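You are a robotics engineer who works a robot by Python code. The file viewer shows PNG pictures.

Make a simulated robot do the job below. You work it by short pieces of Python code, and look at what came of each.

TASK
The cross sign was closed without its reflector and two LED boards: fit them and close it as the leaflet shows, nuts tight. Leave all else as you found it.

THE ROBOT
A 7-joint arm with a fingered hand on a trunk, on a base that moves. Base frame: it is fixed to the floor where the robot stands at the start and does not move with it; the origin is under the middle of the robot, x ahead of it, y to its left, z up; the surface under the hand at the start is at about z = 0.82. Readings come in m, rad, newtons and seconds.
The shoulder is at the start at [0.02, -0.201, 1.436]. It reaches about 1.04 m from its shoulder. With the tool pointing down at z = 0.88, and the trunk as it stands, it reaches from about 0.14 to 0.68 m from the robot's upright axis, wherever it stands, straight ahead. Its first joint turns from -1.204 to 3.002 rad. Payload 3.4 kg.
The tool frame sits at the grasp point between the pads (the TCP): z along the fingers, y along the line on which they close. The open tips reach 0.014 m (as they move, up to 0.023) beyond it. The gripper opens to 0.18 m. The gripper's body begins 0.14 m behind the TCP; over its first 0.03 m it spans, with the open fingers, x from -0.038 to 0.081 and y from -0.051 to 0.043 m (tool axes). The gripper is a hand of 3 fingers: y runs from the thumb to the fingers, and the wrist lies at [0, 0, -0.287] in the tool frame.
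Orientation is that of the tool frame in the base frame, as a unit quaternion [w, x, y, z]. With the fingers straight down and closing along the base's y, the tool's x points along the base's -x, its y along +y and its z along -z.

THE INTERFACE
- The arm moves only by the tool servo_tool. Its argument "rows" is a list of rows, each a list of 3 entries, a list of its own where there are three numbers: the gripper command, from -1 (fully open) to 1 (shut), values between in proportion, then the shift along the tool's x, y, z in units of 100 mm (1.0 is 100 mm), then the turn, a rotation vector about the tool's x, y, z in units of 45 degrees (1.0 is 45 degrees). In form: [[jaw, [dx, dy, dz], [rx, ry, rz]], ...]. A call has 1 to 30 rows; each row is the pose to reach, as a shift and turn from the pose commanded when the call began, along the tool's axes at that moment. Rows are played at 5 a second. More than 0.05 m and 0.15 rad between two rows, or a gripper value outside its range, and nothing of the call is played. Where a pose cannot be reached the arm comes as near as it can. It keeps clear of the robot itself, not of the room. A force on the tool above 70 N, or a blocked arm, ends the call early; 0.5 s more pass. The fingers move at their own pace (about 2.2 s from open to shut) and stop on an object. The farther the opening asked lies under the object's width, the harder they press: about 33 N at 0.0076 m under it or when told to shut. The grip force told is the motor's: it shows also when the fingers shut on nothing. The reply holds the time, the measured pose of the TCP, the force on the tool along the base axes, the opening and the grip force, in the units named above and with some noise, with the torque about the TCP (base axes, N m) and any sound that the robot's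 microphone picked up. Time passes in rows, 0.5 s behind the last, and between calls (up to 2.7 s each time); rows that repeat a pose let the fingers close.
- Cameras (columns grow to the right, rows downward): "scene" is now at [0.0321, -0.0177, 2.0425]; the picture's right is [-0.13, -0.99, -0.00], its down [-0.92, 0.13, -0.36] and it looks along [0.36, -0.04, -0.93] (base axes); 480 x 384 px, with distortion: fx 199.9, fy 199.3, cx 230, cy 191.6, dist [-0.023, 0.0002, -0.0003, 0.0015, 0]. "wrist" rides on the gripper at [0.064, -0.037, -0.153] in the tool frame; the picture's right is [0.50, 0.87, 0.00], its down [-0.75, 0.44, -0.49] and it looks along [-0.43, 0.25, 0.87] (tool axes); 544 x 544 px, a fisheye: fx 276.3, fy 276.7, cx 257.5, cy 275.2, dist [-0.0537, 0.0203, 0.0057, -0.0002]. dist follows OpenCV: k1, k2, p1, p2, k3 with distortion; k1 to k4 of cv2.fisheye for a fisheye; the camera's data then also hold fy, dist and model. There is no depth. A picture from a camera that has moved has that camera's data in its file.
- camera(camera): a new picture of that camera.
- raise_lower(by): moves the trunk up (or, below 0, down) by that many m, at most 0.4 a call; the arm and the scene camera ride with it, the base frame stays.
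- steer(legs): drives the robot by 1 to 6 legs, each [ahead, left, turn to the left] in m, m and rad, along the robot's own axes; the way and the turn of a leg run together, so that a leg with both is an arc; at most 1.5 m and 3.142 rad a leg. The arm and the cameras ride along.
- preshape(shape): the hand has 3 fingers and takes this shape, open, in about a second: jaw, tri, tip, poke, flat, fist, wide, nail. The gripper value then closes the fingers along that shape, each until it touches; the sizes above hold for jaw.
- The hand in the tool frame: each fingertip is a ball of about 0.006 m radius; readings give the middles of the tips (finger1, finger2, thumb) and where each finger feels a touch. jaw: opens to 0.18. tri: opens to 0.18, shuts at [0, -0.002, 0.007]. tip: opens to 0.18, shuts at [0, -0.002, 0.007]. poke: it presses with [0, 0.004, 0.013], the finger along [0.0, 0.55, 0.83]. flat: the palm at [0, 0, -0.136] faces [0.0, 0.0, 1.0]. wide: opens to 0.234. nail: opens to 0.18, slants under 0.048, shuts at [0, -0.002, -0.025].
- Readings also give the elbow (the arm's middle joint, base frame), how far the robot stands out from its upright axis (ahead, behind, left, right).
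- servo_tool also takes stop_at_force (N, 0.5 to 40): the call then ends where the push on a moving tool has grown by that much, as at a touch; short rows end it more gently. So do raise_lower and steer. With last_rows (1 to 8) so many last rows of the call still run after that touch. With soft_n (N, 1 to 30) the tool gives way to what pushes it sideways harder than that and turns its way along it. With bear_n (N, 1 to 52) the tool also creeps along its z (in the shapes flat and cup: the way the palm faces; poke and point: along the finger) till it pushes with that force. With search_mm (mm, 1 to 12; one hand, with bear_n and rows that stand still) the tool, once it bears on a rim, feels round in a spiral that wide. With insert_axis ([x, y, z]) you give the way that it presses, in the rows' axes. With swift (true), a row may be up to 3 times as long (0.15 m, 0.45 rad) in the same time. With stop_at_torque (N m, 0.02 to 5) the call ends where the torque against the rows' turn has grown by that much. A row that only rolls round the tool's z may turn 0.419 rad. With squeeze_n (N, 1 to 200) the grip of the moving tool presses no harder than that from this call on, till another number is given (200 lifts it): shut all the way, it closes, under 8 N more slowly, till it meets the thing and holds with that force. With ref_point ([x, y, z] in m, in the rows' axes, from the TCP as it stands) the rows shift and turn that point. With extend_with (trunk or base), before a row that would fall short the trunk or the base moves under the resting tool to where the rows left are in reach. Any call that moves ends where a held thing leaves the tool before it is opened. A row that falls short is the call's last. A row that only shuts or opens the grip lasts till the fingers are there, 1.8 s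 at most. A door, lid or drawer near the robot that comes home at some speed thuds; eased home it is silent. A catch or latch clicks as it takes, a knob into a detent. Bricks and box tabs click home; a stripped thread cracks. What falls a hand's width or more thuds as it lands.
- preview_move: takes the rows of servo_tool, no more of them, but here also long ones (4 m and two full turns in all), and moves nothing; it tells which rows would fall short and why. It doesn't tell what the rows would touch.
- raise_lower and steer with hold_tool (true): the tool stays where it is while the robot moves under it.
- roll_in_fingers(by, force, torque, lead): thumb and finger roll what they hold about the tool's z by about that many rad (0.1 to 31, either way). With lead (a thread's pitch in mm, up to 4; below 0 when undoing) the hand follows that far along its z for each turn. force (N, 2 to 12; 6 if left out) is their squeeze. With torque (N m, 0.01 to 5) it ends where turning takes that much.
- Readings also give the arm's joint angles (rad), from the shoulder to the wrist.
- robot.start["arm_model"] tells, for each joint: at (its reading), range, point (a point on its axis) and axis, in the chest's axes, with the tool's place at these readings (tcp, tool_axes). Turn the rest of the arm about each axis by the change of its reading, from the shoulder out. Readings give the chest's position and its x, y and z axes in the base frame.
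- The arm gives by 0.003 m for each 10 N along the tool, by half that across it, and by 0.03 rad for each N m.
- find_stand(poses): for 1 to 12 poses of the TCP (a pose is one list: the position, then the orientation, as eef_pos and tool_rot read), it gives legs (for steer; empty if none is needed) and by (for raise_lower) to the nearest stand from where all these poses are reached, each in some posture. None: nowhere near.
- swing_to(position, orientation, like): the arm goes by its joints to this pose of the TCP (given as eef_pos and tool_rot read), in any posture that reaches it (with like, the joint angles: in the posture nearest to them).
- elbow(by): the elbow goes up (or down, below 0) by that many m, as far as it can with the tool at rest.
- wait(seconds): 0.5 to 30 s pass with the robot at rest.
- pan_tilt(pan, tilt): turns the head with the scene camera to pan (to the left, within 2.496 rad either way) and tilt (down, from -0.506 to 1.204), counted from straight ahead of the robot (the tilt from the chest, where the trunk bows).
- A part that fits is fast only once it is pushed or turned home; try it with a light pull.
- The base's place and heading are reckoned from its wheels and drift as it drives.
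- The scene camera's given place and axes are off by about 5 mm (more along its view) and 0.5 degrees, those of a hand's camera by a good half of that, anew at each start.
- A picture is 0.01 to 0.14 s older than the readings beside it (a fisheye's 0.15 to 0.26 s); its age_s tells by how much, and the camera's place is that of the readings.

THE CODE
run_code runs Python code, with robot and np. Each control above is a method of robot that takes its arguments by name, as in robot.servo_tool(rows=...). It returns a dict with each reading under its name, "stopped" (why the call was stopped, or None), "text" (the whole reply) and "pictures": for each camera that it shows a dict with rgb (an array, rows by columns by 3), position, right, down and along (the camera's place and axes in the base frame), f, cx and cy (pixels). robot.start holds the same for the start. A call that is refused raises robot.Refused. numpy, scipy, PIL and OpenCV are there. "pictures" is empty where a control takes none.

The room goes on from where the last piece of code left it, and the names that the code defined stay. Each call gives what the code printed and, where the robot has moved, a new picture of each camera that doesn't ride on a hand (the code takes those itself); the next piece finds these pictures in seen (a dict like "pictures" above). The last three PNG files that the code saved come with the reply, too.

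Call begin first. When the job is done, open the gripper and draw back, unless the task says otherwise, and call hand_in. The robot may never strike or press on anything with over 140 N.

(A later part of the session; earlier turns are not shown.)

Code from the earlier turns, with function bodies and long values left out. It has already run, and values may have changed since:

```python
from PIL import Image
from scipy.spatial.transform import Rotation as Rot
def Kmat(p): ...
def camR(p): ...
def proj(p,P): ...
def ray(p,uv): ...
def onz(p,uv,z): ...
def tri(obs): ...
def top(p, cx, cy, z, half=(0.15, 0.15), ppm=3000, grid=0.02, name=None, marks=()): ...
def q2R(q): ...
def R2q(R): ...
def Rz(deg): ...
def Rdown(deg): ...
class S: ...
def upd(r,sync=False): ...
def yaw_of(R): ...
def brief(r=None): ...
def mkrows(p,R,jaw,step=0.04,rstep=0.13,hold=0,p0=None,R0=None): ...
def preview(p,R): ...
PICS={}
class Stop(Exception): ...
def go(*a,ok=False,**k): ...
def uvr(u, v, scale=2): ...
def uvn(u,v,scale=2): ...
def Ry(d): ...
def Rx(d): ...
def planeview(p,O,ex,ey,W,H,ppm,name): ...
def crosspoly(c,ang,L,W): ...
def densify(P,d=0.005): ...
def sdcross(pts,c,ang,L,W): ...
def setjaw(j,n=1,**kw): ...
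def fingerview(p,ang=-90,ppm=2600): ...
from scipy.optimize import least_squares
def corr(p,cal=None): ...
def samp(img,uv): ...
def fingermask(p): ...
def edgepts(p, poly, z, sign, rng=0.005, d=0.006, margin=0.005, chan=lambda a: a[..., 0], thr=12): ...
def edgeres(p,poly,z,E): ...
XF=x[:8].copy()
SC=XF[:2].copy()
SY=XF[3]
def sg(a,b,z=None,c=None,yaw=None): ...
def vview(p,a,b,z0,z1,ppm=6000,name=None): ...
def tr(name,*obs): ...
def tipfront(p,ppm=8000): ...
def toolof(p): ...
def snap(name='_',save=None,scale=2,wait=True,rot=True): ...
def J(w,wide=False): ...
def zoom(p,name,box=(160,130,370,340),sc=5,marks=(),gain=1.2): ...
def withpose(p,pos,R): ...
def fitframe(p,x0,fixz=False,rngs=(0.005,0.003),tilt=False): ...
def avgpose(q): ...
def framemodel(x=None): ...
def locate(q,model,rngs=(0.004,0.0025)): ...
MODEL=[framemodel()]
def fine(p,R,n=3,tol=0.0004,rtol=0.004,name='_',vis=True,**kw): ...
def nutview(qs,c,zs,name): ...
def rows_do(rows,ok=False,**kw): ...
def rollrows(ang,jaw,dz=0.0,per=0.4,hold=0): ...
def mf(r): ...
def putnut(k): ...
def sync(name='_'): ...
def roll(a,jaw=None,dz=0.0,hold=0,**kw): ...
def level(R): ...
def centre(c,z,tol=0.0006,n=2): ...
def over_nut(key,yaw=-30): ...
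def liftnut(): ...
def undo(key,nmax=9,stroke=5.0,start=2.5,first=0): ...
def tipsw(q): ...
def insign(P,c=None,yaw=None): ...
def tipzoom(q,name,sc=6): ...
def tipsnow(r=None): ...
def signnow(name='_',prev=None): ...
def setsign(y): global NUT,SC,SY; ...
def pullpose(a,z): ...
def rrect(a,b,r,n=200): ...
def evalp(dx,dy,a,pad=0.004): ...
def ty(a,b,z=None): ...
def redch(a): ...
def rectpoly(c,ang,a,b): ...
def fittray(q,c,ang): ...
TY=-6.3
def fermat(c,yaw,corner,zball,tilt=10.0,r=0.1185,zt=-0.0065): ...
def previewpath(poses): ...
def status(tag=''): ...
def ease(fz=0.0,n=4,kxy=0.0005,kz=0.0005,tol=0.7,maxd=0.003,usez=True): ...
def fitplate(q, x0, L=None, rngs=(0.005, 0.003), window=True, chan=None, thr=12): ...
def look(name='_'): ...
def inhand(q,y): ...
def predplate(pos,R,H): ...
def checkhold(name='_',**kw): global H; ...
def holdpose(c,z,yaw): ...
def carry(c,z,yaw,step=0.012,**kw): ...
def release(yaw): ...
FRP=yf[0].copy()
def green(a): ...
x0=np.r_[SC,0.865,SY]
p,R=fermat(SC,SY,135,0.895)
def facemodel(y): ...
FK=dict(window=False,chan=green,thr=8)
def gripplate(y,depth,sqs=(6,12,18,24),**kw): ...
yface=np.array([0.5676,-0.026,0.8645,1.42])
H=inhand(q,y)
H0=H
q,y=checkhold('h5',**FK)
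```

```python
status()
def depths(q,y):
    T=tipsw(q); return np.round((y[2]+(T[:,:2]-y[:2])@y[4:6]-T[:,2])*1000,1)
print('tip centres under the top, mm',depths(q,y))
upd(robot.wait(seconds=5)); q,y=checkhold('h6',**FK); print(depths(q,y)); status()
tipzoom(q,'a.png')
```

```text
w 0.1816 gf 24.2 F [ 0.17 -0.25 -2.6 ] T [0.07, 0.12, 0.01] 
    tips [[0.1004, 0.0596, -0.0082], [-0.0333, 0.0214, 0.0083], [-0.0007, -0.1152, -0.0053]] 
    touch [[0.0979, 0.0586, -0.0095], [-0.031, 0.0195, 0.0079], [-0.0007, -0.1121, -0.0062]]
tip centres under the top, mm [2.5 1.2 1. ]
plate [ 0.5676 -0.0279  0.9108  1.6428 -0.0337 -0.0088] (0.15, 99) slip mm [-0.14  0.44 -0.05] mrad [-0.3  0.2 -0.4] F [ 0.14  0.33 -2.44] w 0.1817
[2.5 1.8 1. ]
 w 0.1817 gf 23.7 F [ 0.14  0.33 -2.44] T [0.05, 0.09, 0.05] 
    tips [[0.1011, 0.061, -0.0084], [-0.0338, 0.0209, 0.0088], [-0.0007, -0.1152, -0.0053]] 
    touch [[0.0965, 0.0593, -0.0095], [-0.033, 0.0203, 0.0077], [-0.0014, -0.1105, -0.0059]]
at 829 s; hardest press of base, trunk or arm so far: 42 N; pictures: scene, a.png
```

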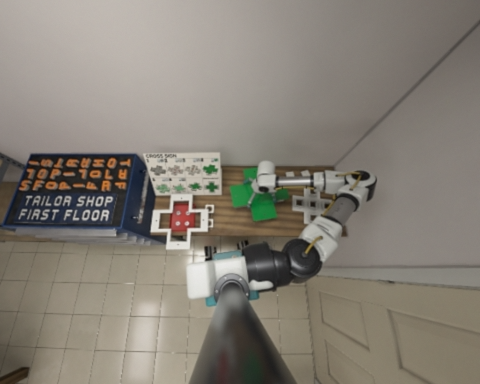

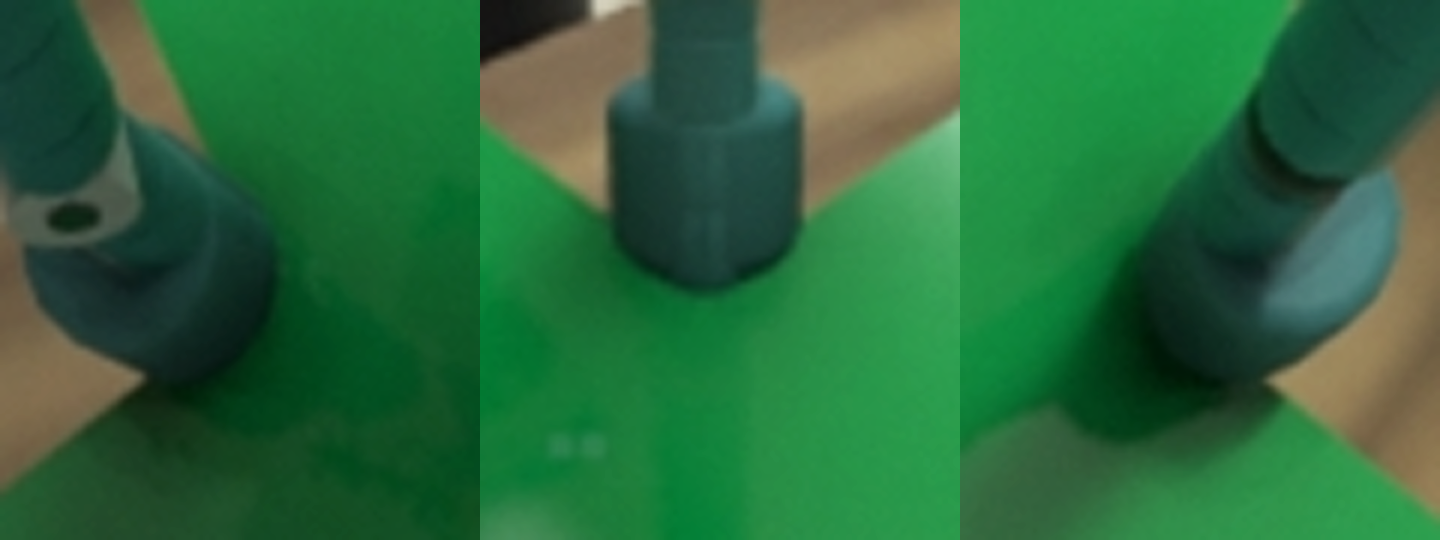

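```python
S.cp,S.cR=q['eef'].copy(),q['R'].copy()
H0=H
for c,z,a in (((0.555,-0.01),0.908,1),((0.515,0.05),0.908,-2),((0.465,0.15),0.905,TY),((0.46,0.30),0.885,TY),(FRP[:2]-[0.006,0],0.875,FRP[3])):
    carry(c,z,a,step=0.008,hold=1)
    q,y=checkhold('h7',**FK); d=depths(q,y); print(d)
    if np.linalg.norm(H[0]-H0[0])>0.0012: print('SLIP'); break
zoom(q,'b.png',box=(0,0,544,544),sc=2);
```

```text
t=831 pos [0.5132 0.032  0.9102] yaw 105.7 z [-0.094  0.131 -0.987] F [-0.4, -0.3, -2.6] T [0.09, 0.09, -0.03] w 0.1817 gf 24.0 stop None snd 
plate [ 0.5549 -0.0102  0.9092  1.1286  0.0044  0.0027] (0.11, 98) slip mm [-0.08  0.07  0.23] mrad [-0.5  1.1  0.1] F [ 0.52 -0.08 -2.9 ] w 0.1817
[3.  1.6 0.7]
t=834 pos [0.477  0.0936 0.9095] yaw 102.4 z [-0.09   0.133 -0.987] F [0.1, 0.5, -2.6] T [0.11, 0.09, 0.01] w 0.1817 gf 23.7 stop None snd 
plate [ 5.1550e-01  4.9800e-02  9.0810e-01 -2.0701e+00 -2.0000e-03  0.0000e+00] (0.11, 99) slip mm [-0.03  0.27  0.2 ] mrad [0.1 2.5 1.4] F [-0.17 -0.21 -2.71] w 0.1817
[ 2.5  1.5 -0.5]
t=839 pos [0.4299 0.1996 0.9059] yaw 98.2 z [-0.075  0.141 -0.987] F [-0.6, 0.5, -2.3] T [0.14, 0.1, -0.01] w 0.1817 gf 23.9 stop None snd 
plate [ 4.6590e-01  1.5200e-01  9.0610e-01 -6.4394e+00 -4.0000e-04  3.8000e-03] (0.15, 95) slip mm [ 0.11 -0.13  0.14] mrad [ 0.9  2.9 -2.3] F [ 0.16  0.01 -2.56] w 0.1817
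[ 3.8  1.7 -0.3]
t=841 pos [0.4288 0.2219 0.9048] yaw 98.2 z [-0.072  0.139 -0.988] F [0.6, -0.2, -0.1] T [0.04, 0.03, -0.02] w 0.0821 gf 0.0 stop stopped in row 5: the held thing left the tool; the commanded pose is now the measured one snd 
Traceback (most recent call last):
  File "code68", line 5, in <module>
    carry(c,z,a,step=0.008,hold=1)
    ~~~~~^^^^^^^^^^^^^^^^^^^^^^^^^
  File "code61", line 5, in carry
    p,R=holdpose(c,z,yaw); w0=S.last['width']; r=go(p,R,step=step,rstep=0.04,**kw)
                                                 ~~^^^^^^^^^^^^^^^^^^^^^^^^^^^^^^^
  File "code5", line 8, in go
    if r['stopped'] and not ok: raise Stop(r['text'])
                                ^^^^^^^^^^^^^^^^^^^^^
Stop: clock: 840.6
eef_pos: [0.4288, 0.2219, 0.9048]
tool_rot: [-0.029, 0.755, -0.651, -0.073]
force: [0.6, -0.2, -0.1]
ft_torque: [0.04, 0.03, -0.02]
width: 0.0821
gripper_force: 0.0
shape: wide
fingertips: [[0.0492, 0.0281, 0.0072], [-0.0044, 0.0027, 0.007], [-0.0001, -0.0636, 0.0075]]
joint angles: [1.141, 0.569, -1.932, 2.325, 0.92, -1.272, -1.417]
elbow: [0.4679, -0.1733, 1.2642]
joints allow a turn about the tool's z of: [5.061, -1.92]
trunk travel left (down, up): [-0.522, 0.02]
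robot x, y, heading: [0.1395, 0.2069, -0.003]
stands out: [0.409, 0.289, 0.269, 0.463]
chest position: [0.1445, 0.2055, 1.4158]
chest axes: [[1.0, 0.0017, -0.0023], [-0.0017, 1.0, 0.0031], [0.0023, -0.0031, 1.0]]
head pan, tilt: [-0.134, 1.201]
hardest press of base, trunk or arm so far: 42 N
stops so far: 3
stopped in row 5: the held thing left the tool; the commanded pose is now the measured one
at 841 s; hardest press of base, trunk or arm so far: 42 N; pictures: scene
```

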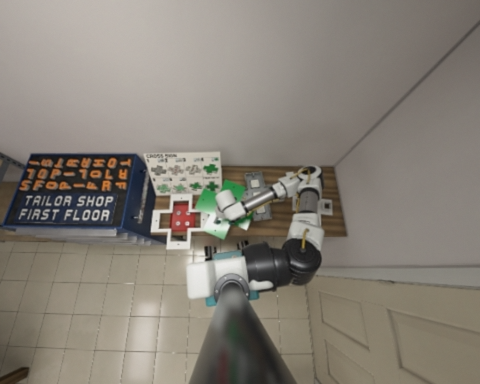

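```python
S.jaw=J(0.082,True)
q=look('d0'); zoom(q,'a.png',box=(0,0,544,544),sc=2)
go(S.cp+[0.03,0,0.07],step=0.02)
go([0.5,0.2,1.02],Rdown(60),jaw=-1,hold=3)
q=look('d1'); zoom(q,'b.png',box=(0,0,544,544),sc=2)
go([0.5,0.16,1.03],Rdown(-30),hold=2)
q=look('d2'); zoom(q,'c.png',box=(0,0,544,544),sc=2);
```

```text
t=845 pos [0.4595 0.2236 0.9747] yaw 98.2 z [-0.072  0.139 -0.988] F [-0.1, -0.6, -0.3] T [0.0, 0.0, 0.01] w 0.081 gf 0.1 stop None snd 
t=847 pos [0.5028 0.1987 1.0207] yaw 59.9 z [ 0.004  0.    -1.   ] F [0.5, 0.4, -0.7] T [0.01, -0.02, 0.03] w 0.2339 gf 0.1 stop None snd 
t=851 pos [0.5018 0.1593 1.0303] yaw -30.0 z [ 0.  0. -1.] F [0.1, 0.7, 0.7] T [0.02, -0.02, 0.02] w 0.2339 gf 0.0 stop None snd
at 851 s; hardest press of base, trunk or arm so far: 42 N; pictures: scene, a.png, b.png, c.png
```

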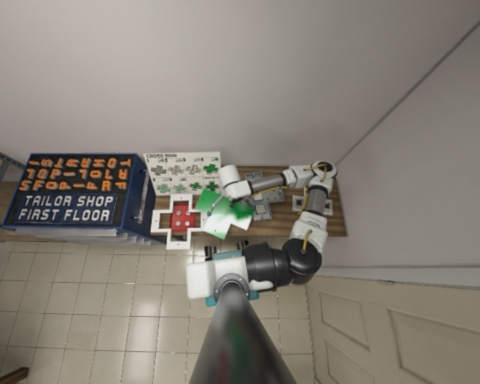

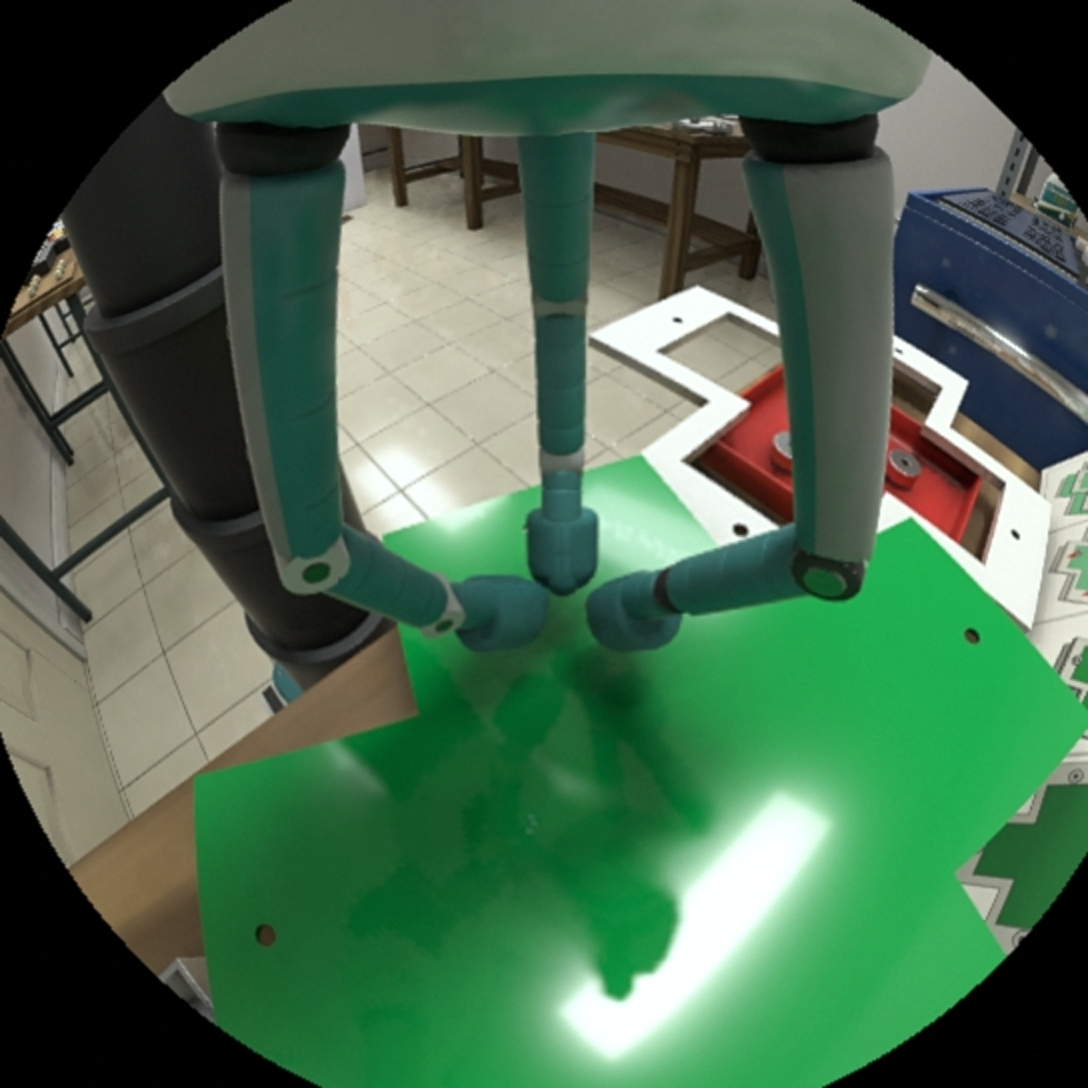

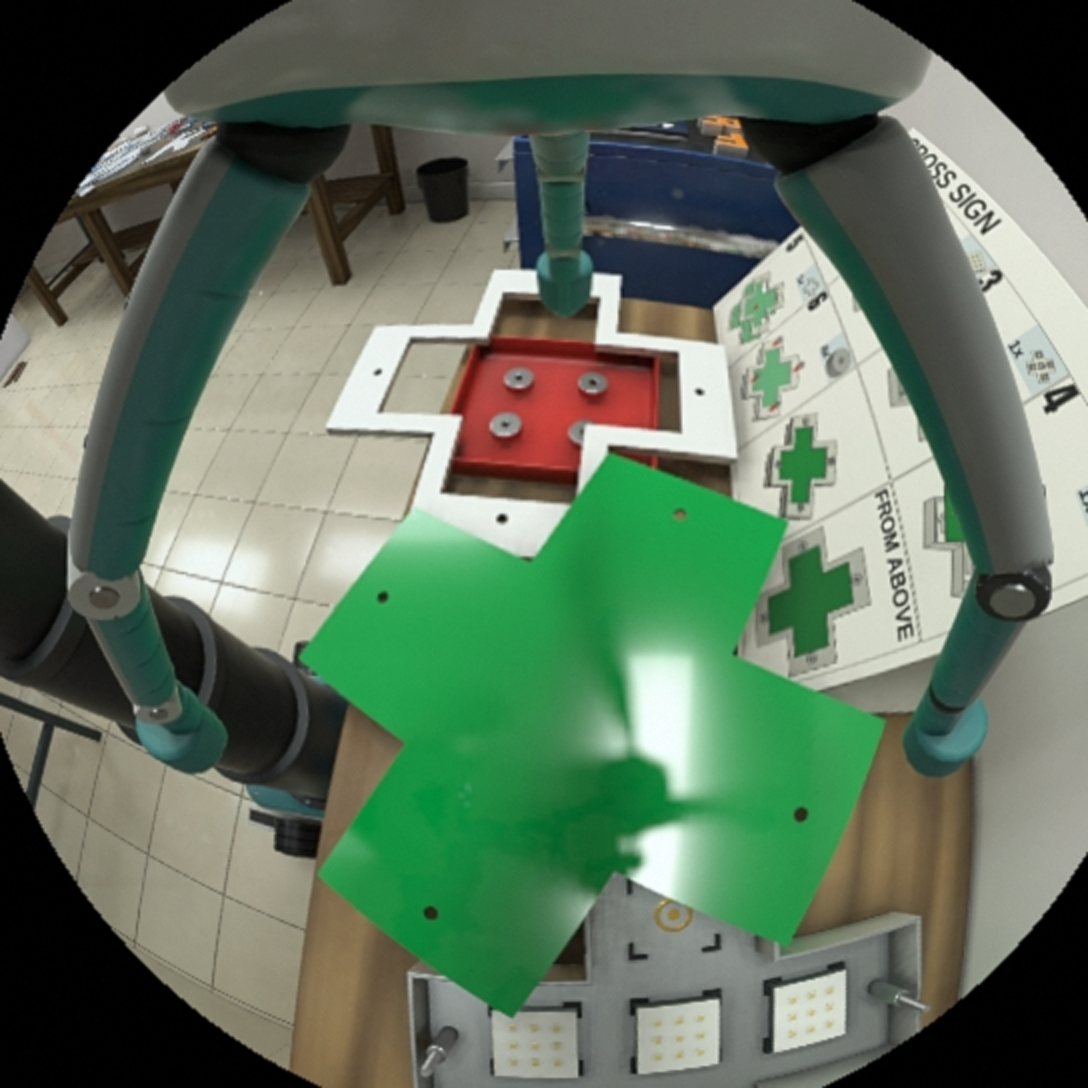

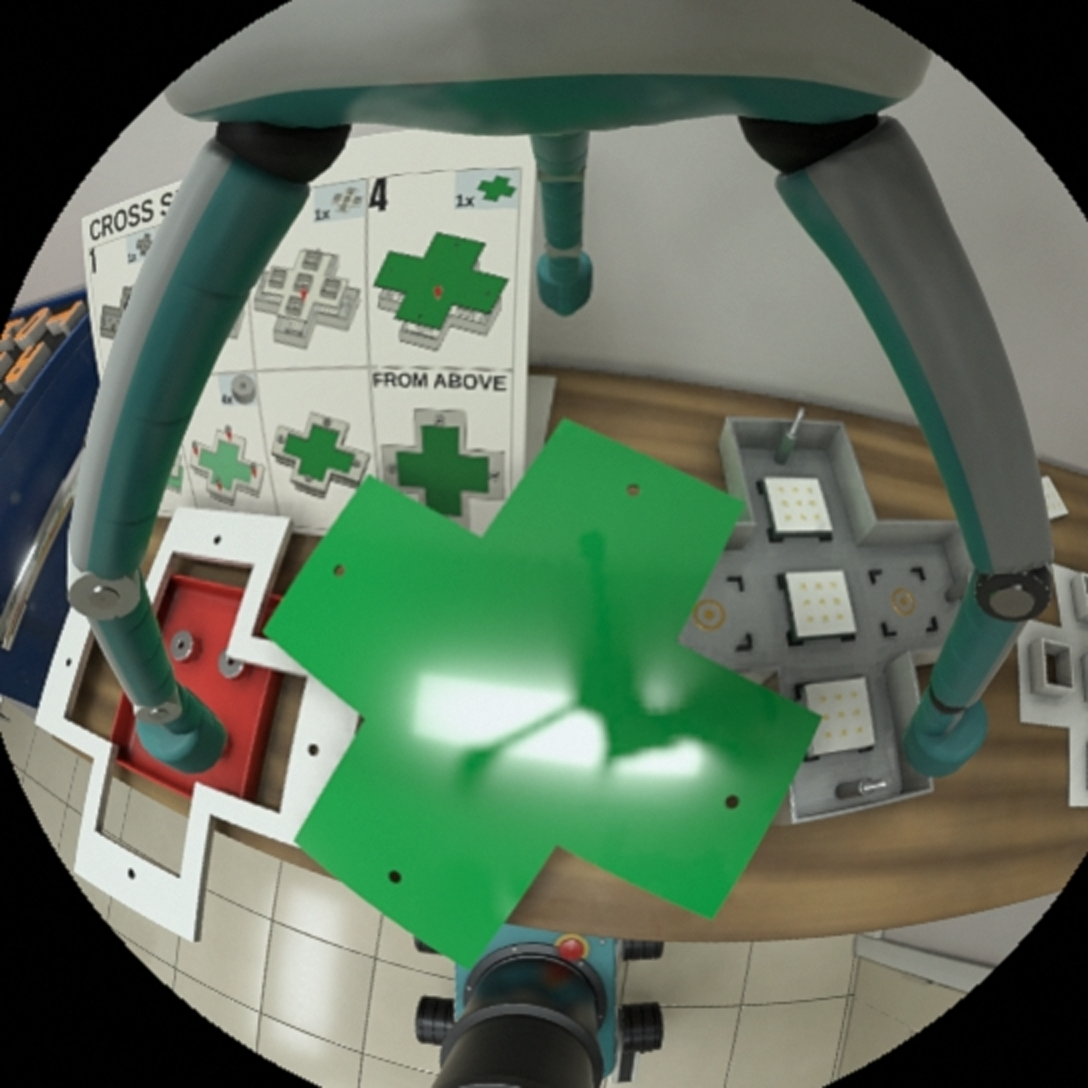

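```python
D1,D2=PICS['d1'],PICS['d2']
hs=[tr('hole',(D1,a),(D2,b)) for a,b in (((383,597),(395,877)),((680,514),(339,570)),((800,815),(632,490)),((431,913),(732,802)))]
hs=np.array(hs); c=hs.mean(0); sl=np.linalg.lstsq(hs[:,:2]-c[:2],hs[:,2]-c[2],rcond=None)[0]
a=np.degrees(np.arctan2(*(hs[2]-hs[0])[[1,0]])); print(c,sl,a)
def platepose(y):
    n=np.array([-y[4],-y[5],1.]);n/=np.linalg.norm(n); ex=np.r_[Rz(y[3])[:2,0],0]; ex[2]=ex[:2]@y[4:6]; ex/=np.linalg.norm(ex)
    return y[:3],np.c_[ex,np.cross(n,ex),n]
def poly3(y,L,W):
    c,Rp=platepose(y); return c+np.c_[crosspoly((0,0),0,L,W),np.zeros(12)]@Rp.T
def fitplate(q,x0,L=None,rngs=(0.005,0.003),window=True,chan=None,thr=12):
    y=np.r_[x0[:4],0,0] if len(x0)<6 else np.array(x0,float)
    def res(y,poly,E):
        if not E: return np.zeros(0)
        idx=np.array([e[0] for e in E]); uv=np.array([e[1] for e in E]); r=ray(q,uv); o=q['position']
        n=np.array([-y[4],-y[5],1]); t=((y[:3]-o)@n)/(r@n); X=(o+r*t[:,None])[:,:2]
        a=poly[idx];b=poly[(idx+1)%len(poly)];e=(b-a);e/=np.linalg.norm(e,axis=1,keepdims=True)
        return (X-a)[:,0]*e[:,1]-(X-a)[:,1]*e[:,0]
    kw={} if chan is None else dict(chan=chan); kw['thr']=thr
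    P1=lambda y:poly3(y,XF[4],XF[5])[:,:2]; P2=lambda y:poly3(y,XF[6],XF[7])[:,:2]
    for rng in rngs:
        zf=lambda P:y[2]+(P-y[:2])@y[4:6]
        E1=edgepts(q,P1(y),zf,1,rng,**kw); E2=edgepts(q,P2(y),zf,-1,rng,**kw) if window else []
        g=lambda y:np.r_[res(y,P1(y),E1),res(y,P2(y),E2)]*1000
        s=least_squares(g,y,loss='cauchy',f_scale=0.4,x_scale=[1e-3]*3+[0.3,0.005,0.005]); y=s.x
    return y,round(float(np.median(np.abs(s.fun))),2),len(s.fun)
np.set_printoptions(suppress=True,linewidth=150)
for q in (D1,D2):
    y=fitplate(q,np.r_[c,a,sl],rngs=(0.008,0.004,0.003),**FK); print(np.round(y[0],4),y[1:])
yd=y[0]; print(np.round(poly3(yd,XF[4],XF[5]),3))
y=fitplate(D1,FRP); print('frame',np.round(y[0],4),y[1:],FRP)
top(D2,0.52,0.15,0.86,half=(0.25,0.35),ppm=2000,grid=0.02,name='a.png');
```

```text
hole [0.3825 0.2603 0.8562] [array([ 0.1, -0.1]), array([0.1, 0.1])]
hole [0.5752 0.3122 0.8763] [array([ 0.1, -0.1]), array([0.1, 0.1])]
hole [0.6245 0.1193 0.896 ] [array([-0.1,  0.4]), array([-0.3, -0.1])]
hole [0.4325 0.0675 0.8768] [array([ 0., -0.]), array([0., 0.])]
[0.5036621  0.18980255 0.87632613] [ 0.12181205 -0.07309169] -30.2309227115903
[  0.5032   0.1893   0.8802 -30.2752   0.1262  -0.0705] (0.19, 200)
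[  0.5028   0.1894   0.88   -30.2399   0.1237  -0.0665] (0.18, 196)
[[0.68  0.164 0.904]
 [0.594 0.214 0.89 ]
 [0.645 0.301 0.89 ]
 [0.529 0.368 0.871]
 [0.479 0.281 0.871]
 [0.393 0.331 0.857]
 [0.325 0.215 0.856]
 [0.411 0.165 0.87 ]
 [0.361 0.078 0.87 ]
 [0.476 0.011 0.889]
 [0.527 0.098 0.889]
 [0.612 0.048 0.903]]
frame [ 0.4715  0.4619  0.8532 -5.6882  0.002  -0.0018] (0.39, 265) [ 0.47118579  0.46139219  0.85264468 -6.36889131  0.00237169  0.00056922]
at 851 s; hardest press of base, trunk or arm so far: 42 N; pictures: a.png
```

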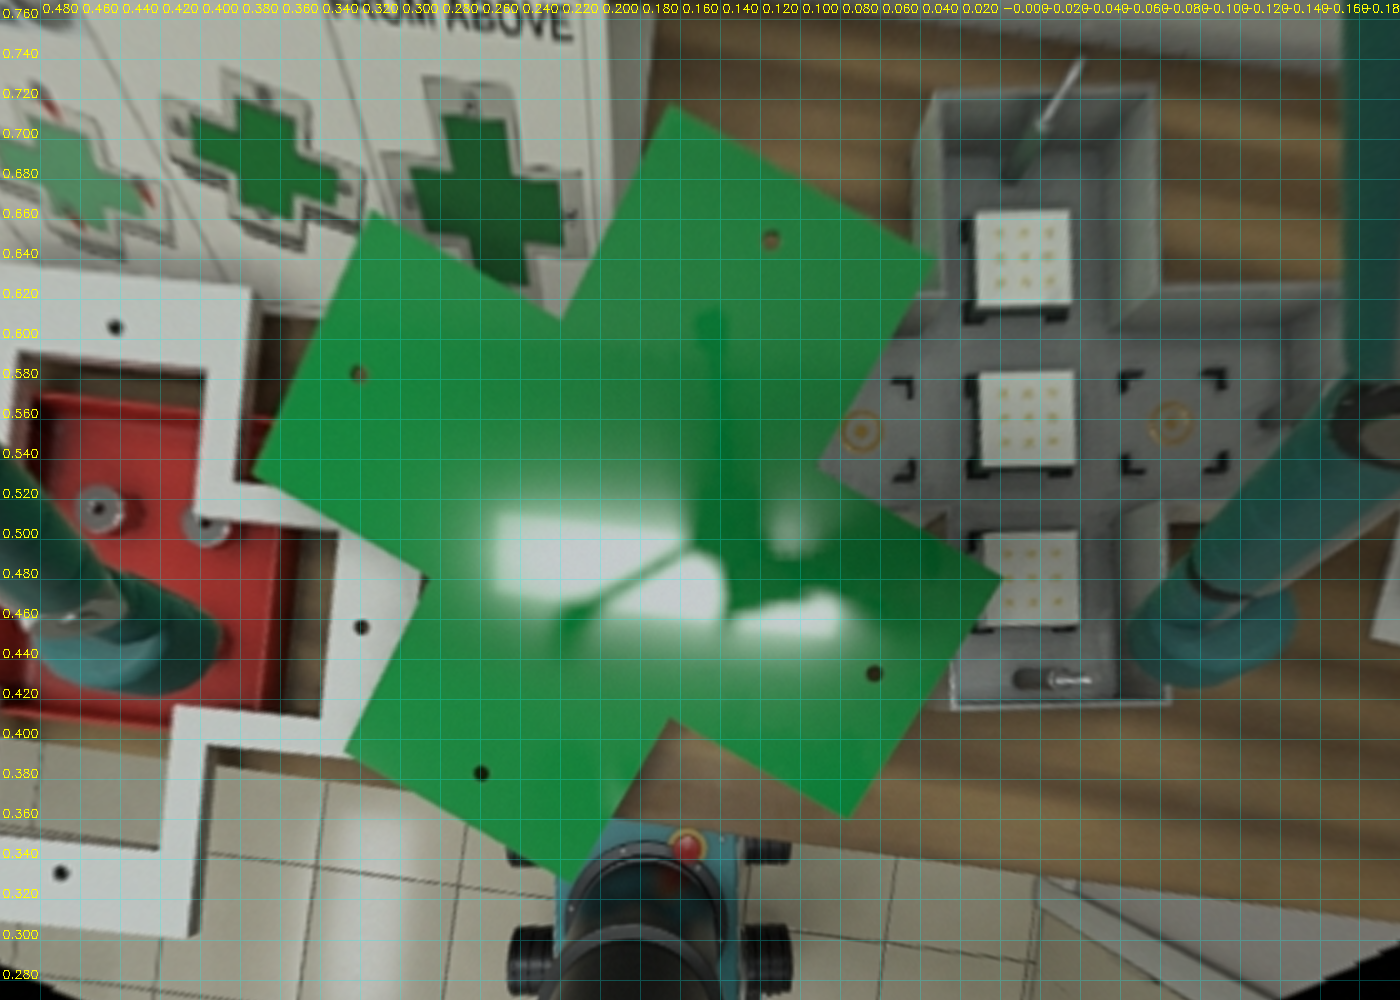

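```python
def fermat2(y,corner,depth,tilt=12.0,r=0.120,zt=-0.008,dshift=0.0023):
    c,Rp=platepose(y)
    R=Rp@Rz(corner)@Ry(-tilt)@Rdown(-30)
    m=np.array([np.cos(np.pi/6),-0.5,0])*r/2+[0,0,zt]
    return c+Rp@(Rz(corner)[:,0]*dshift-[0,0,depth])-R@m,R
def inplate(P,y):
    c,Rp=platepose(y); return np.round((np.atleast_2d(P)-c)@Rp*1000,1)
def track(y,corner,depth,n=3,tol=0.0005,name='tk',kw=None,**fk):
    # servo to the grip pose relative to the plate as seen
    kw=FK if kw is None else kw
    for i in range(n+1):
        q=look(name); f=fitplate(q,y,**kw); y=f[0]
        p,R=fermat2(y,corner,depth,**fk); e=p-q['eef']; er=Rot.from_matrix(R@q['R'].T).as_rotvec()
        S.cp,S.cR=q['eef'].copy(),q['R'].copy()
        if (np.linalg.norm(e)<tol and np.linalg.norm(er)<0.005) or i==n: break
        g=1 if i==0 else 0.7
        go(q['eef']+e*g,Rot.from_rotvec(er*g).as_matrix()@q['R'],quiet=True,hold=1,step=0.004)
    print('track',i,np.round(e*1000,2),np.round(er*1000,1),np.round(y,4),f[1:],'\n',inplate(tipsw(q),y).tolist()); return q,y
p,R=fermat2(yd,135,-0.07); print(p,yaw_of(R),R[:,2]); preview(p,R)
go([0.48,0.22,1.02],Rdown(40))
go(p,R,step=0.02,hold=1)
p,R=fermat2(yd,135,-0.016); go(p,R,step=0.008,hold=1)
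q,yd=track(yd,135,-0.016)
print(np.round(tipsw(q),4),S.last['joint angles'])
zoom(q,'b.png',box=(0,0,544,544),sc=2,marks=list(poly3(yd,XF[4],XF[5])));
```

```text
[0.47801656 0.2547315  0.94796998] 75.52812012099486 [ 0.06801212  0.1359821  -0.98837403]
every row is in reach
fingertips at the last pose, as now bent (base frame): [[0.392, 0.167, 0.94], [0.445, 0.373, 0.972], [0.599, 0.222, 0.962]]
t=854 pos [0.4807 0.2201 1.021 ] yaw 40.0 z [ 0.001 -0.002 -1.   ] F [1.2, 0.2, 0.8] T [0.02, -0.04, -0.01] w 0.2339 gf 0.1 stop None snd 
t=856 pos [0.4796 0.2549 0.9488] yaw 75.4 z [ 0.071  0.13  -0.989] F [-0.3, 0.7, -0.5] T [-0.05, 0.01, 0.01] w 0.2339 gf 0.1 stop None snd 
t=858 pos [0.4864 0.2523 0.8953] yaw 75.4 z [ 0.071  0.13  -0.989] F [0.7, 0.0, 0.8] T [-0.03, 0.02, -0.04] w 0.2339 gf 0.0 stop None snd 
track 3 [0.72 0.11 0.5 ] [ 1.6 -2.6  1. ] [  0.5029   0.1878   0.8811 -30.2609   0.1258  -0.0705] (0.19, 122) 
 [[-76.3, -75.9, 17.9], [-128.9, 129.1, 56.4], [75.7, 75.4, 15.9]]
[[0.3972 0.1615 0.8878]
 [0.4508 0.3675 0.9188]
 [0.6036 0.2163 0.9078]] [1.154, 0.476, -1.957, 2.217, 0.803, -1.274, -0.974]
at 861 s; hardest press of base, trunk or arm so far: 42 N; pictures: scene, b.png
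```

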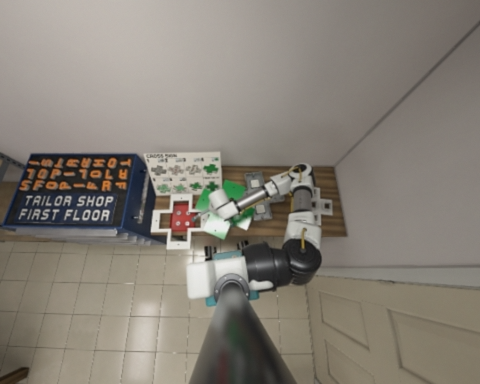

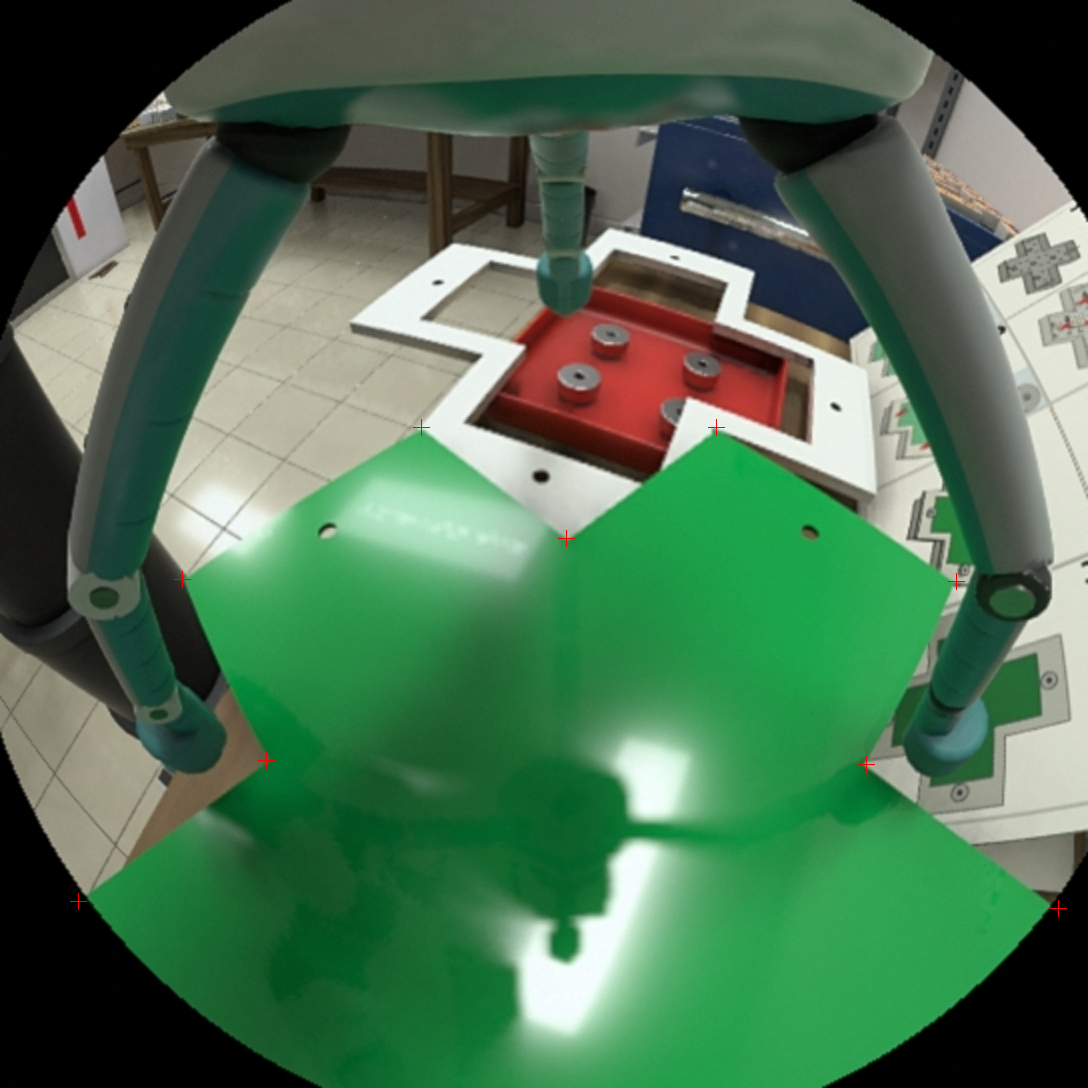

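```python
for dep in (0.004,0.011):
    p,R=fermat2(yd,135,dep)
    r=go(p,S.cR,step=0.0015,stop_at_force=2,ok=True,hold=2); print(r.get('touch'))
    q,y=track(yd,135,dep,n=1 if dep<0.01 else 0,tol=0.0008); print('moved',np.round(y-yd,4),mf(S.last),S.last.get('touch')); yd=y
    if r['stopped']: break
tipzoom(q,'a.png')
```

```text
t=865 pos [0.4878 0.2497 0.8757] yaw 75.5 z [ 0.068  0.131 -0.989] F [0.8, 0.1, 1.0] T [-0.02, 0.0, 0.01] w 0.2339 gf 0.1 stop None snd 
None
track 1 [-0.05  0.49 -0.08] [0.6 6.2 0.6] [  0.504    0.1882   0.8815 -30.2931   0.1243  -0.0708] (0.19, 101) 
 [[-75.4, -75.8, -2.5], [-128.1, 129.0, 36.7], [76.6, 75.4, -2.6]]
moved [ 0.0011  0.0004  0.0004 -0.0322 -0.0015 -0.0002] [-0.05 -0.35 -0.1 ] None
t=868 pos [0.489  0.2491 0.8676] yaw 75.5 z [ 0.075  0.131 -0.989] F [0.3, 0.7, -0.1] T [-0.01, 0.0, -0.01] w 0.2339 gf 0.2 stop None snd 
None
track 0 [-0.51 -0.39  0.92] [10.6 -6.5  2.7] [  0.5036   0.1888   0.8804 -30.2764   0.1376  -0.06  ] (0.12, 94) 
 [[-75.6, -74.9, -8.4], [-128.1, 130.5, 27.9], [76.4, 76.4, -11.8]]
moved [-0.0005  0.0006 -0.0011  0.0167  0.0133  0.0107] [ 0.34 -0.01  0.1 ] None
at 868 s; hardest press of base, trunk or arm so far: 42 N; pictures: scene, a.png
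```

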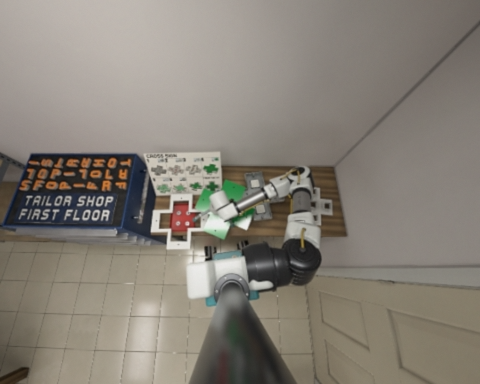

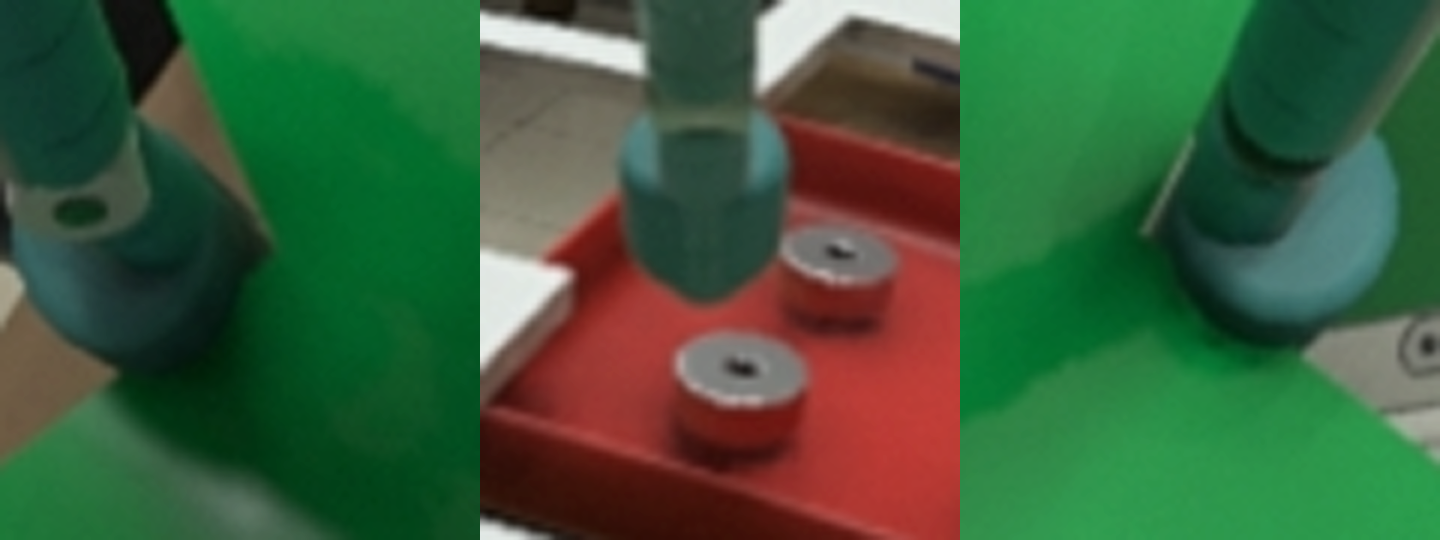

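```python
r=setjaw(1,20,squeeze_n=6); status(6)
if r['gripper_force']<4: r=setjaw(1,20,squeeze_n=6); status(6)
q=look('e1'); f=fitplate(q,yd,**FK); print(np.round(f[0],4),f[1:],inplate(tipsw(q),f[0]).tolist())
for sq in (14,24):
    setjaw(1,6,squeeze_n=sq); status(sq)
    assert S.last['width']>0.14
q=look('e2'); f=fitplate(q,f[0],**FK); y=f[0]; print(np.round(f[0],4),f[1:],inplate(tipsw(q),f[0]).tolist())
H=inhand(q,y); print(H[0]); tipzoom(q,'a.png')
```

```text
6 w 0.1989 gf 0.1 F [-0.33  0.25  0.01] T [0.03, 0.0, 0.0] 
    tips [[0.1049, 0.062, -0.0083], [-0.0463, 0.027, 0.0069], [-0.0005, -0.1237, -0.0085]] 
    touch [[0.1038, 0.0544, -0.0193], None, None]
6 w 0.1879 gf 6.1 F [-0.46  0.22  0.25] T [-0.08, -0.07, -0.02] 
    tips [[0.1028, 0.0604, -0.0071], [-0.0324, 0.0192, 0.0071], [0.0002, -0.122, -0.0087]] 
    touch [[0.0974, 0.0584, -0.0158], [-0.0305, 0.0181, 0.0033], [-0.0013, -0.1129, -0.0185]]
[  0.5034   0.189    0.8804 -30.2732   0.1429  -0.0547] (0.11, 83) [[-75.5, -70.5, -10.3], [-71.2, 71.5, -7.1], [74.4, 75.5, -12.3]]
14 w 0.1843 gf 14.6 F [-0.11 -0.77  0.83] T [-0.17, -0.11, -0.01] 
    tips [[0.1023, 0.0593, -0.0078], [-0.0309, 0.0189, 0.0066], [0.0006, -0.12, -0.0079]] 
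    touch [[0.0983, 0.0577, -0.0167], [-0.031, 0.0187, 0.0012], [-0.0001, -0.1123, -0.0186]]
24 w 0.1827 gf 23.4 F [-0.49 -0.68  0.95] T [-0.32, -0.2, -0.11] 
    tips [[0.1023, 0.0593, -0.0078], [-0.0309, 0.0189, 0.0066], [-0.0004, -0.1195, -0.0068]] 
    touch [[0.0985, 0.0586, -0.0172], [-0.0305, 0.0195, 0.0025], [0.0003, -0.1125, -0.0189]]
[  0.5027   0.1893   0.8809 -30.1113   0.1403  -0.0508] (0.1, 79) [[-73.9, -69.4, -8.8], [-69.1, 69.6, -7.9], [73.0, 75.0, -13.5]]
[ 0.05145239 -0.02842243 -0.01921053]
at 881 s; hardest press of base, trunk or arm so far: 42 N; pictures: scene, a.png
```

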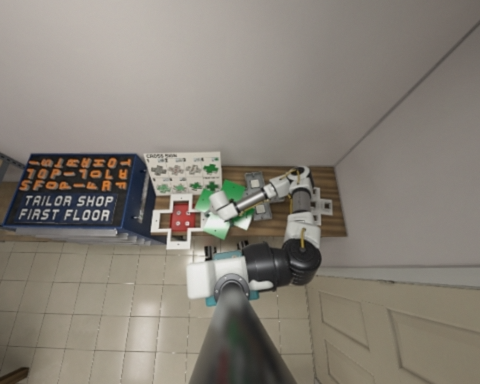

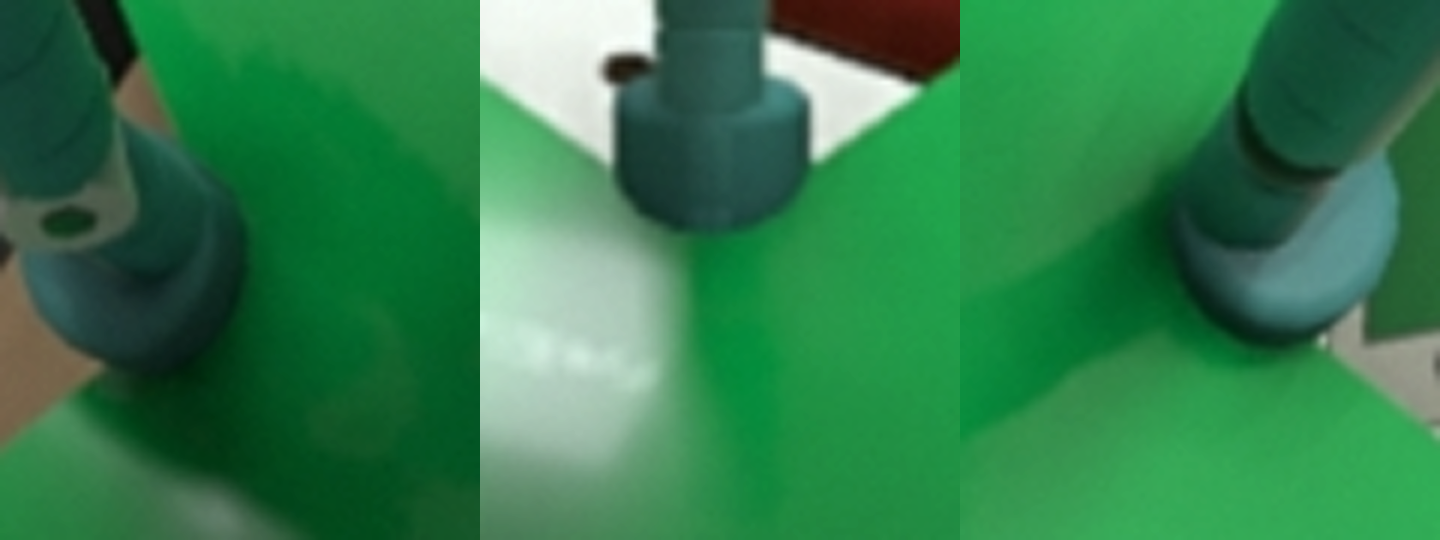

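```python
S.cp,S.cR=q['eef'].copy(),q['R'].copy()
def chk(name='_',lim=4.5,**kw):
    q,y=checkhold(name,**kw); d=-inplate(tipsw(q),y)[:,2]; print('   depths',d)
    if min(d[0],d[2])<lim: raise Stop('shallow grip')
    return q,y
r=go(S.cp+[-0.003,0,0.012],step=0.0015,stop_at_force=8,hold=3); q,y=chk('e3',**FK)
r=go(S.cp+[-0.012,0,0.02],step=0.003,stop_at_force=4,hold=2); q,y=chk('e4',**FK)
S.cp,S.cR=q['eef'].copy(),q['R'].copy()
carry((0.462,0.19),0.914,-30,step=0.005,hold=1); q,y=chk('e5',**FK)
zoom(q,'b.png',box=(0,0,544,544),sc=2);
```

```text
t=884 pos [0.4863 0.2474 0.8806] yaw 75.8 z [ 0.081  0.126 -0.989] F [-1.6, 0.2, 0.4] T [-0.33, -0.23, -0.09] w 0.1794 gf 23.9 stop None snd 
plate [  0.5      0.1894   0.8927 -29.6335   0.1076   0.0664] (0.14, 65) slip mm [-0.18 -0.15  0.45] mrad [83.5 86.3 -0.1] F [-0.7   0.44  0.94] w 0.1793
   depths [ 9.5 18.  12.5]
t=887 pos [0.4756 0.2489 0.8997] yaw 75.9 z [ 0.07   0.14  -0.988] F [-0.2, -0.7, -2.5] T [0.12, 0.04, -0.03] w 0.1752 gf 23.7 stop None snd 
plate [  0.476    0.0637   1.0489 -58.2949   0.8469  -0.1786] (0.0, 11) slip mm [ 103.01  -23.08 -154.92] mrad [ 214.8 -607.4 -319.4] F [-0.38  0.19 -2.53] w 0.1763
   depths [ 55.9  84.4 157.3]
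t=895 pos [0.3465 0.3234 0.8684] yaw 90.2 z [-0.276  0.094 -0.956] F [-0.8, -0.2, 10.6] T [-0.79, -1.53, -0.08] w 0.1769 gf 24.2 stop stopped in row 3: the force on the tool passed its limit at 75 N (the readings are from after the stop); the commanded pose is now the measured one snd 
NOTE: ['the trunk leant on something, up to 22 N']
Traceback (most recent call last):
  File "code74", line 10, in <module>
    carry((0.462,0.19),0.914,-30,step=0.005,hold=1); q,y=chk('e5',**FK)
    ~~~~~^^^^^^^^^^^^^^^^^^^^^^^^^^^^^^^^^^^^^^^^^^
  File "code61", line 5, in carry
    p,R=holdpose(c,z,yaw); w0=S.last['width']; r=go(p,R,step=step,rstep=0.04,**kw)
                                                 ~~^^^^^^^^^^^^^^^^^^^^^^^^^^^^^^^
  File "code5", line 8, in go
    if r['stopped'] and not ok: raise Stop(r['text'])
                                ^^^^^^^^^^^^^^^^^^^^^
Stop: clock: 894.6
eef_pos: [0.3465, 0.3234, 0.8684]
tool_rot: [0.064, 0.705, -0.693, -0.133]
force: [-0.8, -0.2, 10.6]
ft_torque: [-0.79, -1.53, -0.08]
width: 0.1769
gripper_force: 24.2
shape: wide
fingertips: [[0.0957, 0.063, -0.0057], [-0.0135, 0.0096, 0.0029], [0.0003, -0.1195, -0.0071]]
touch: [[0.0934, 0.0604, -0.0149], [-0.0375, 0.0226, -0.0237], [0.0012, -0.1132, -0.0233]]
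joint angles: [1.112, 0.236, -1.981, 2.112, 1.136, -1.201, -1.189]
elbow: [0.4972, -0.052, 1.2352]
joints allow a turn about the tool's z of: [4.712, -1.745]
the trunk leant on something, up to 22 N
trunk travel left (down, up): [-0.523, 0.02]
robot x, y, heading: [0.1394, 0.2067, -0.003]
stands out: [0.442, 0.289, 0.269, 0.341]
chest position: [0.1416, 0.2055, 1.4149]
chest axes: [[1.0, 0.0016, -0.0015], [-0.0016, 1.0, 0.0013], [0.0015, -0.0013, 1.0]]
head pan, tilt: [-0.134, 1.201]
hardest press of base, trunk or arm so far: 42 N
stops so far: 4, the hardest at 75 N
stopped in row 3: the force on the tool passed its limit at 75 N (the readings are from after the stop); the commanded pose is now the measured one
at 895 s; hardest force stop 75 N; hardest press of base, trunk or arm so far: 42 N; pictures: scene
```

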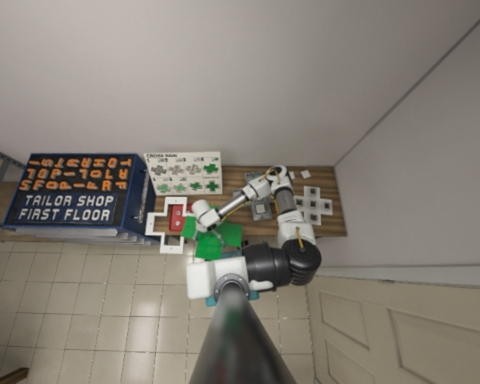

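```python
q=look('x0'); zoom(q,'a.png',box=(0,0,544,544),sc=2); status()
print(np.round(tipsw(q),4))
Image.fromarray(np.hstack([zoom(PICS[k],None,box=(0,0,544,544),sc=1.5) for k in ('e3','e4')])).save('b.png')
sc=robot.camera(camera='scene')['pictures']['scene']
Image.fromarray(sc['rgb']).crop((130,140,310,290)).resize((1260,1050),Image.LANCZOS).save('c.png')
```

```text
w 0.177 gf 24.1 F [-0.57 -0.15  3.29] T [-0.72, -1.07, 0.02] 
    tips [[0.0957, 0.063, -0.0057], [-0.0135, 0.0096, 0.0029], [0.0003, -0.1195, -0.0071]] 
    touch [[0.0936, 0.0616, -0.0143], [-0.0379, 0.0222, -0.024], [0.0005, -0.11, -0.0283]]
[[0.2936 0.2247 0.8875]
 [0.3413 0.3359 0.873 ]
 [0.4671 0.3253 0.841 ]]
at 895 s; hardest press of base, trunk or arm so far: 42 N; pictures: scene, a.png, b.png, c.png
```

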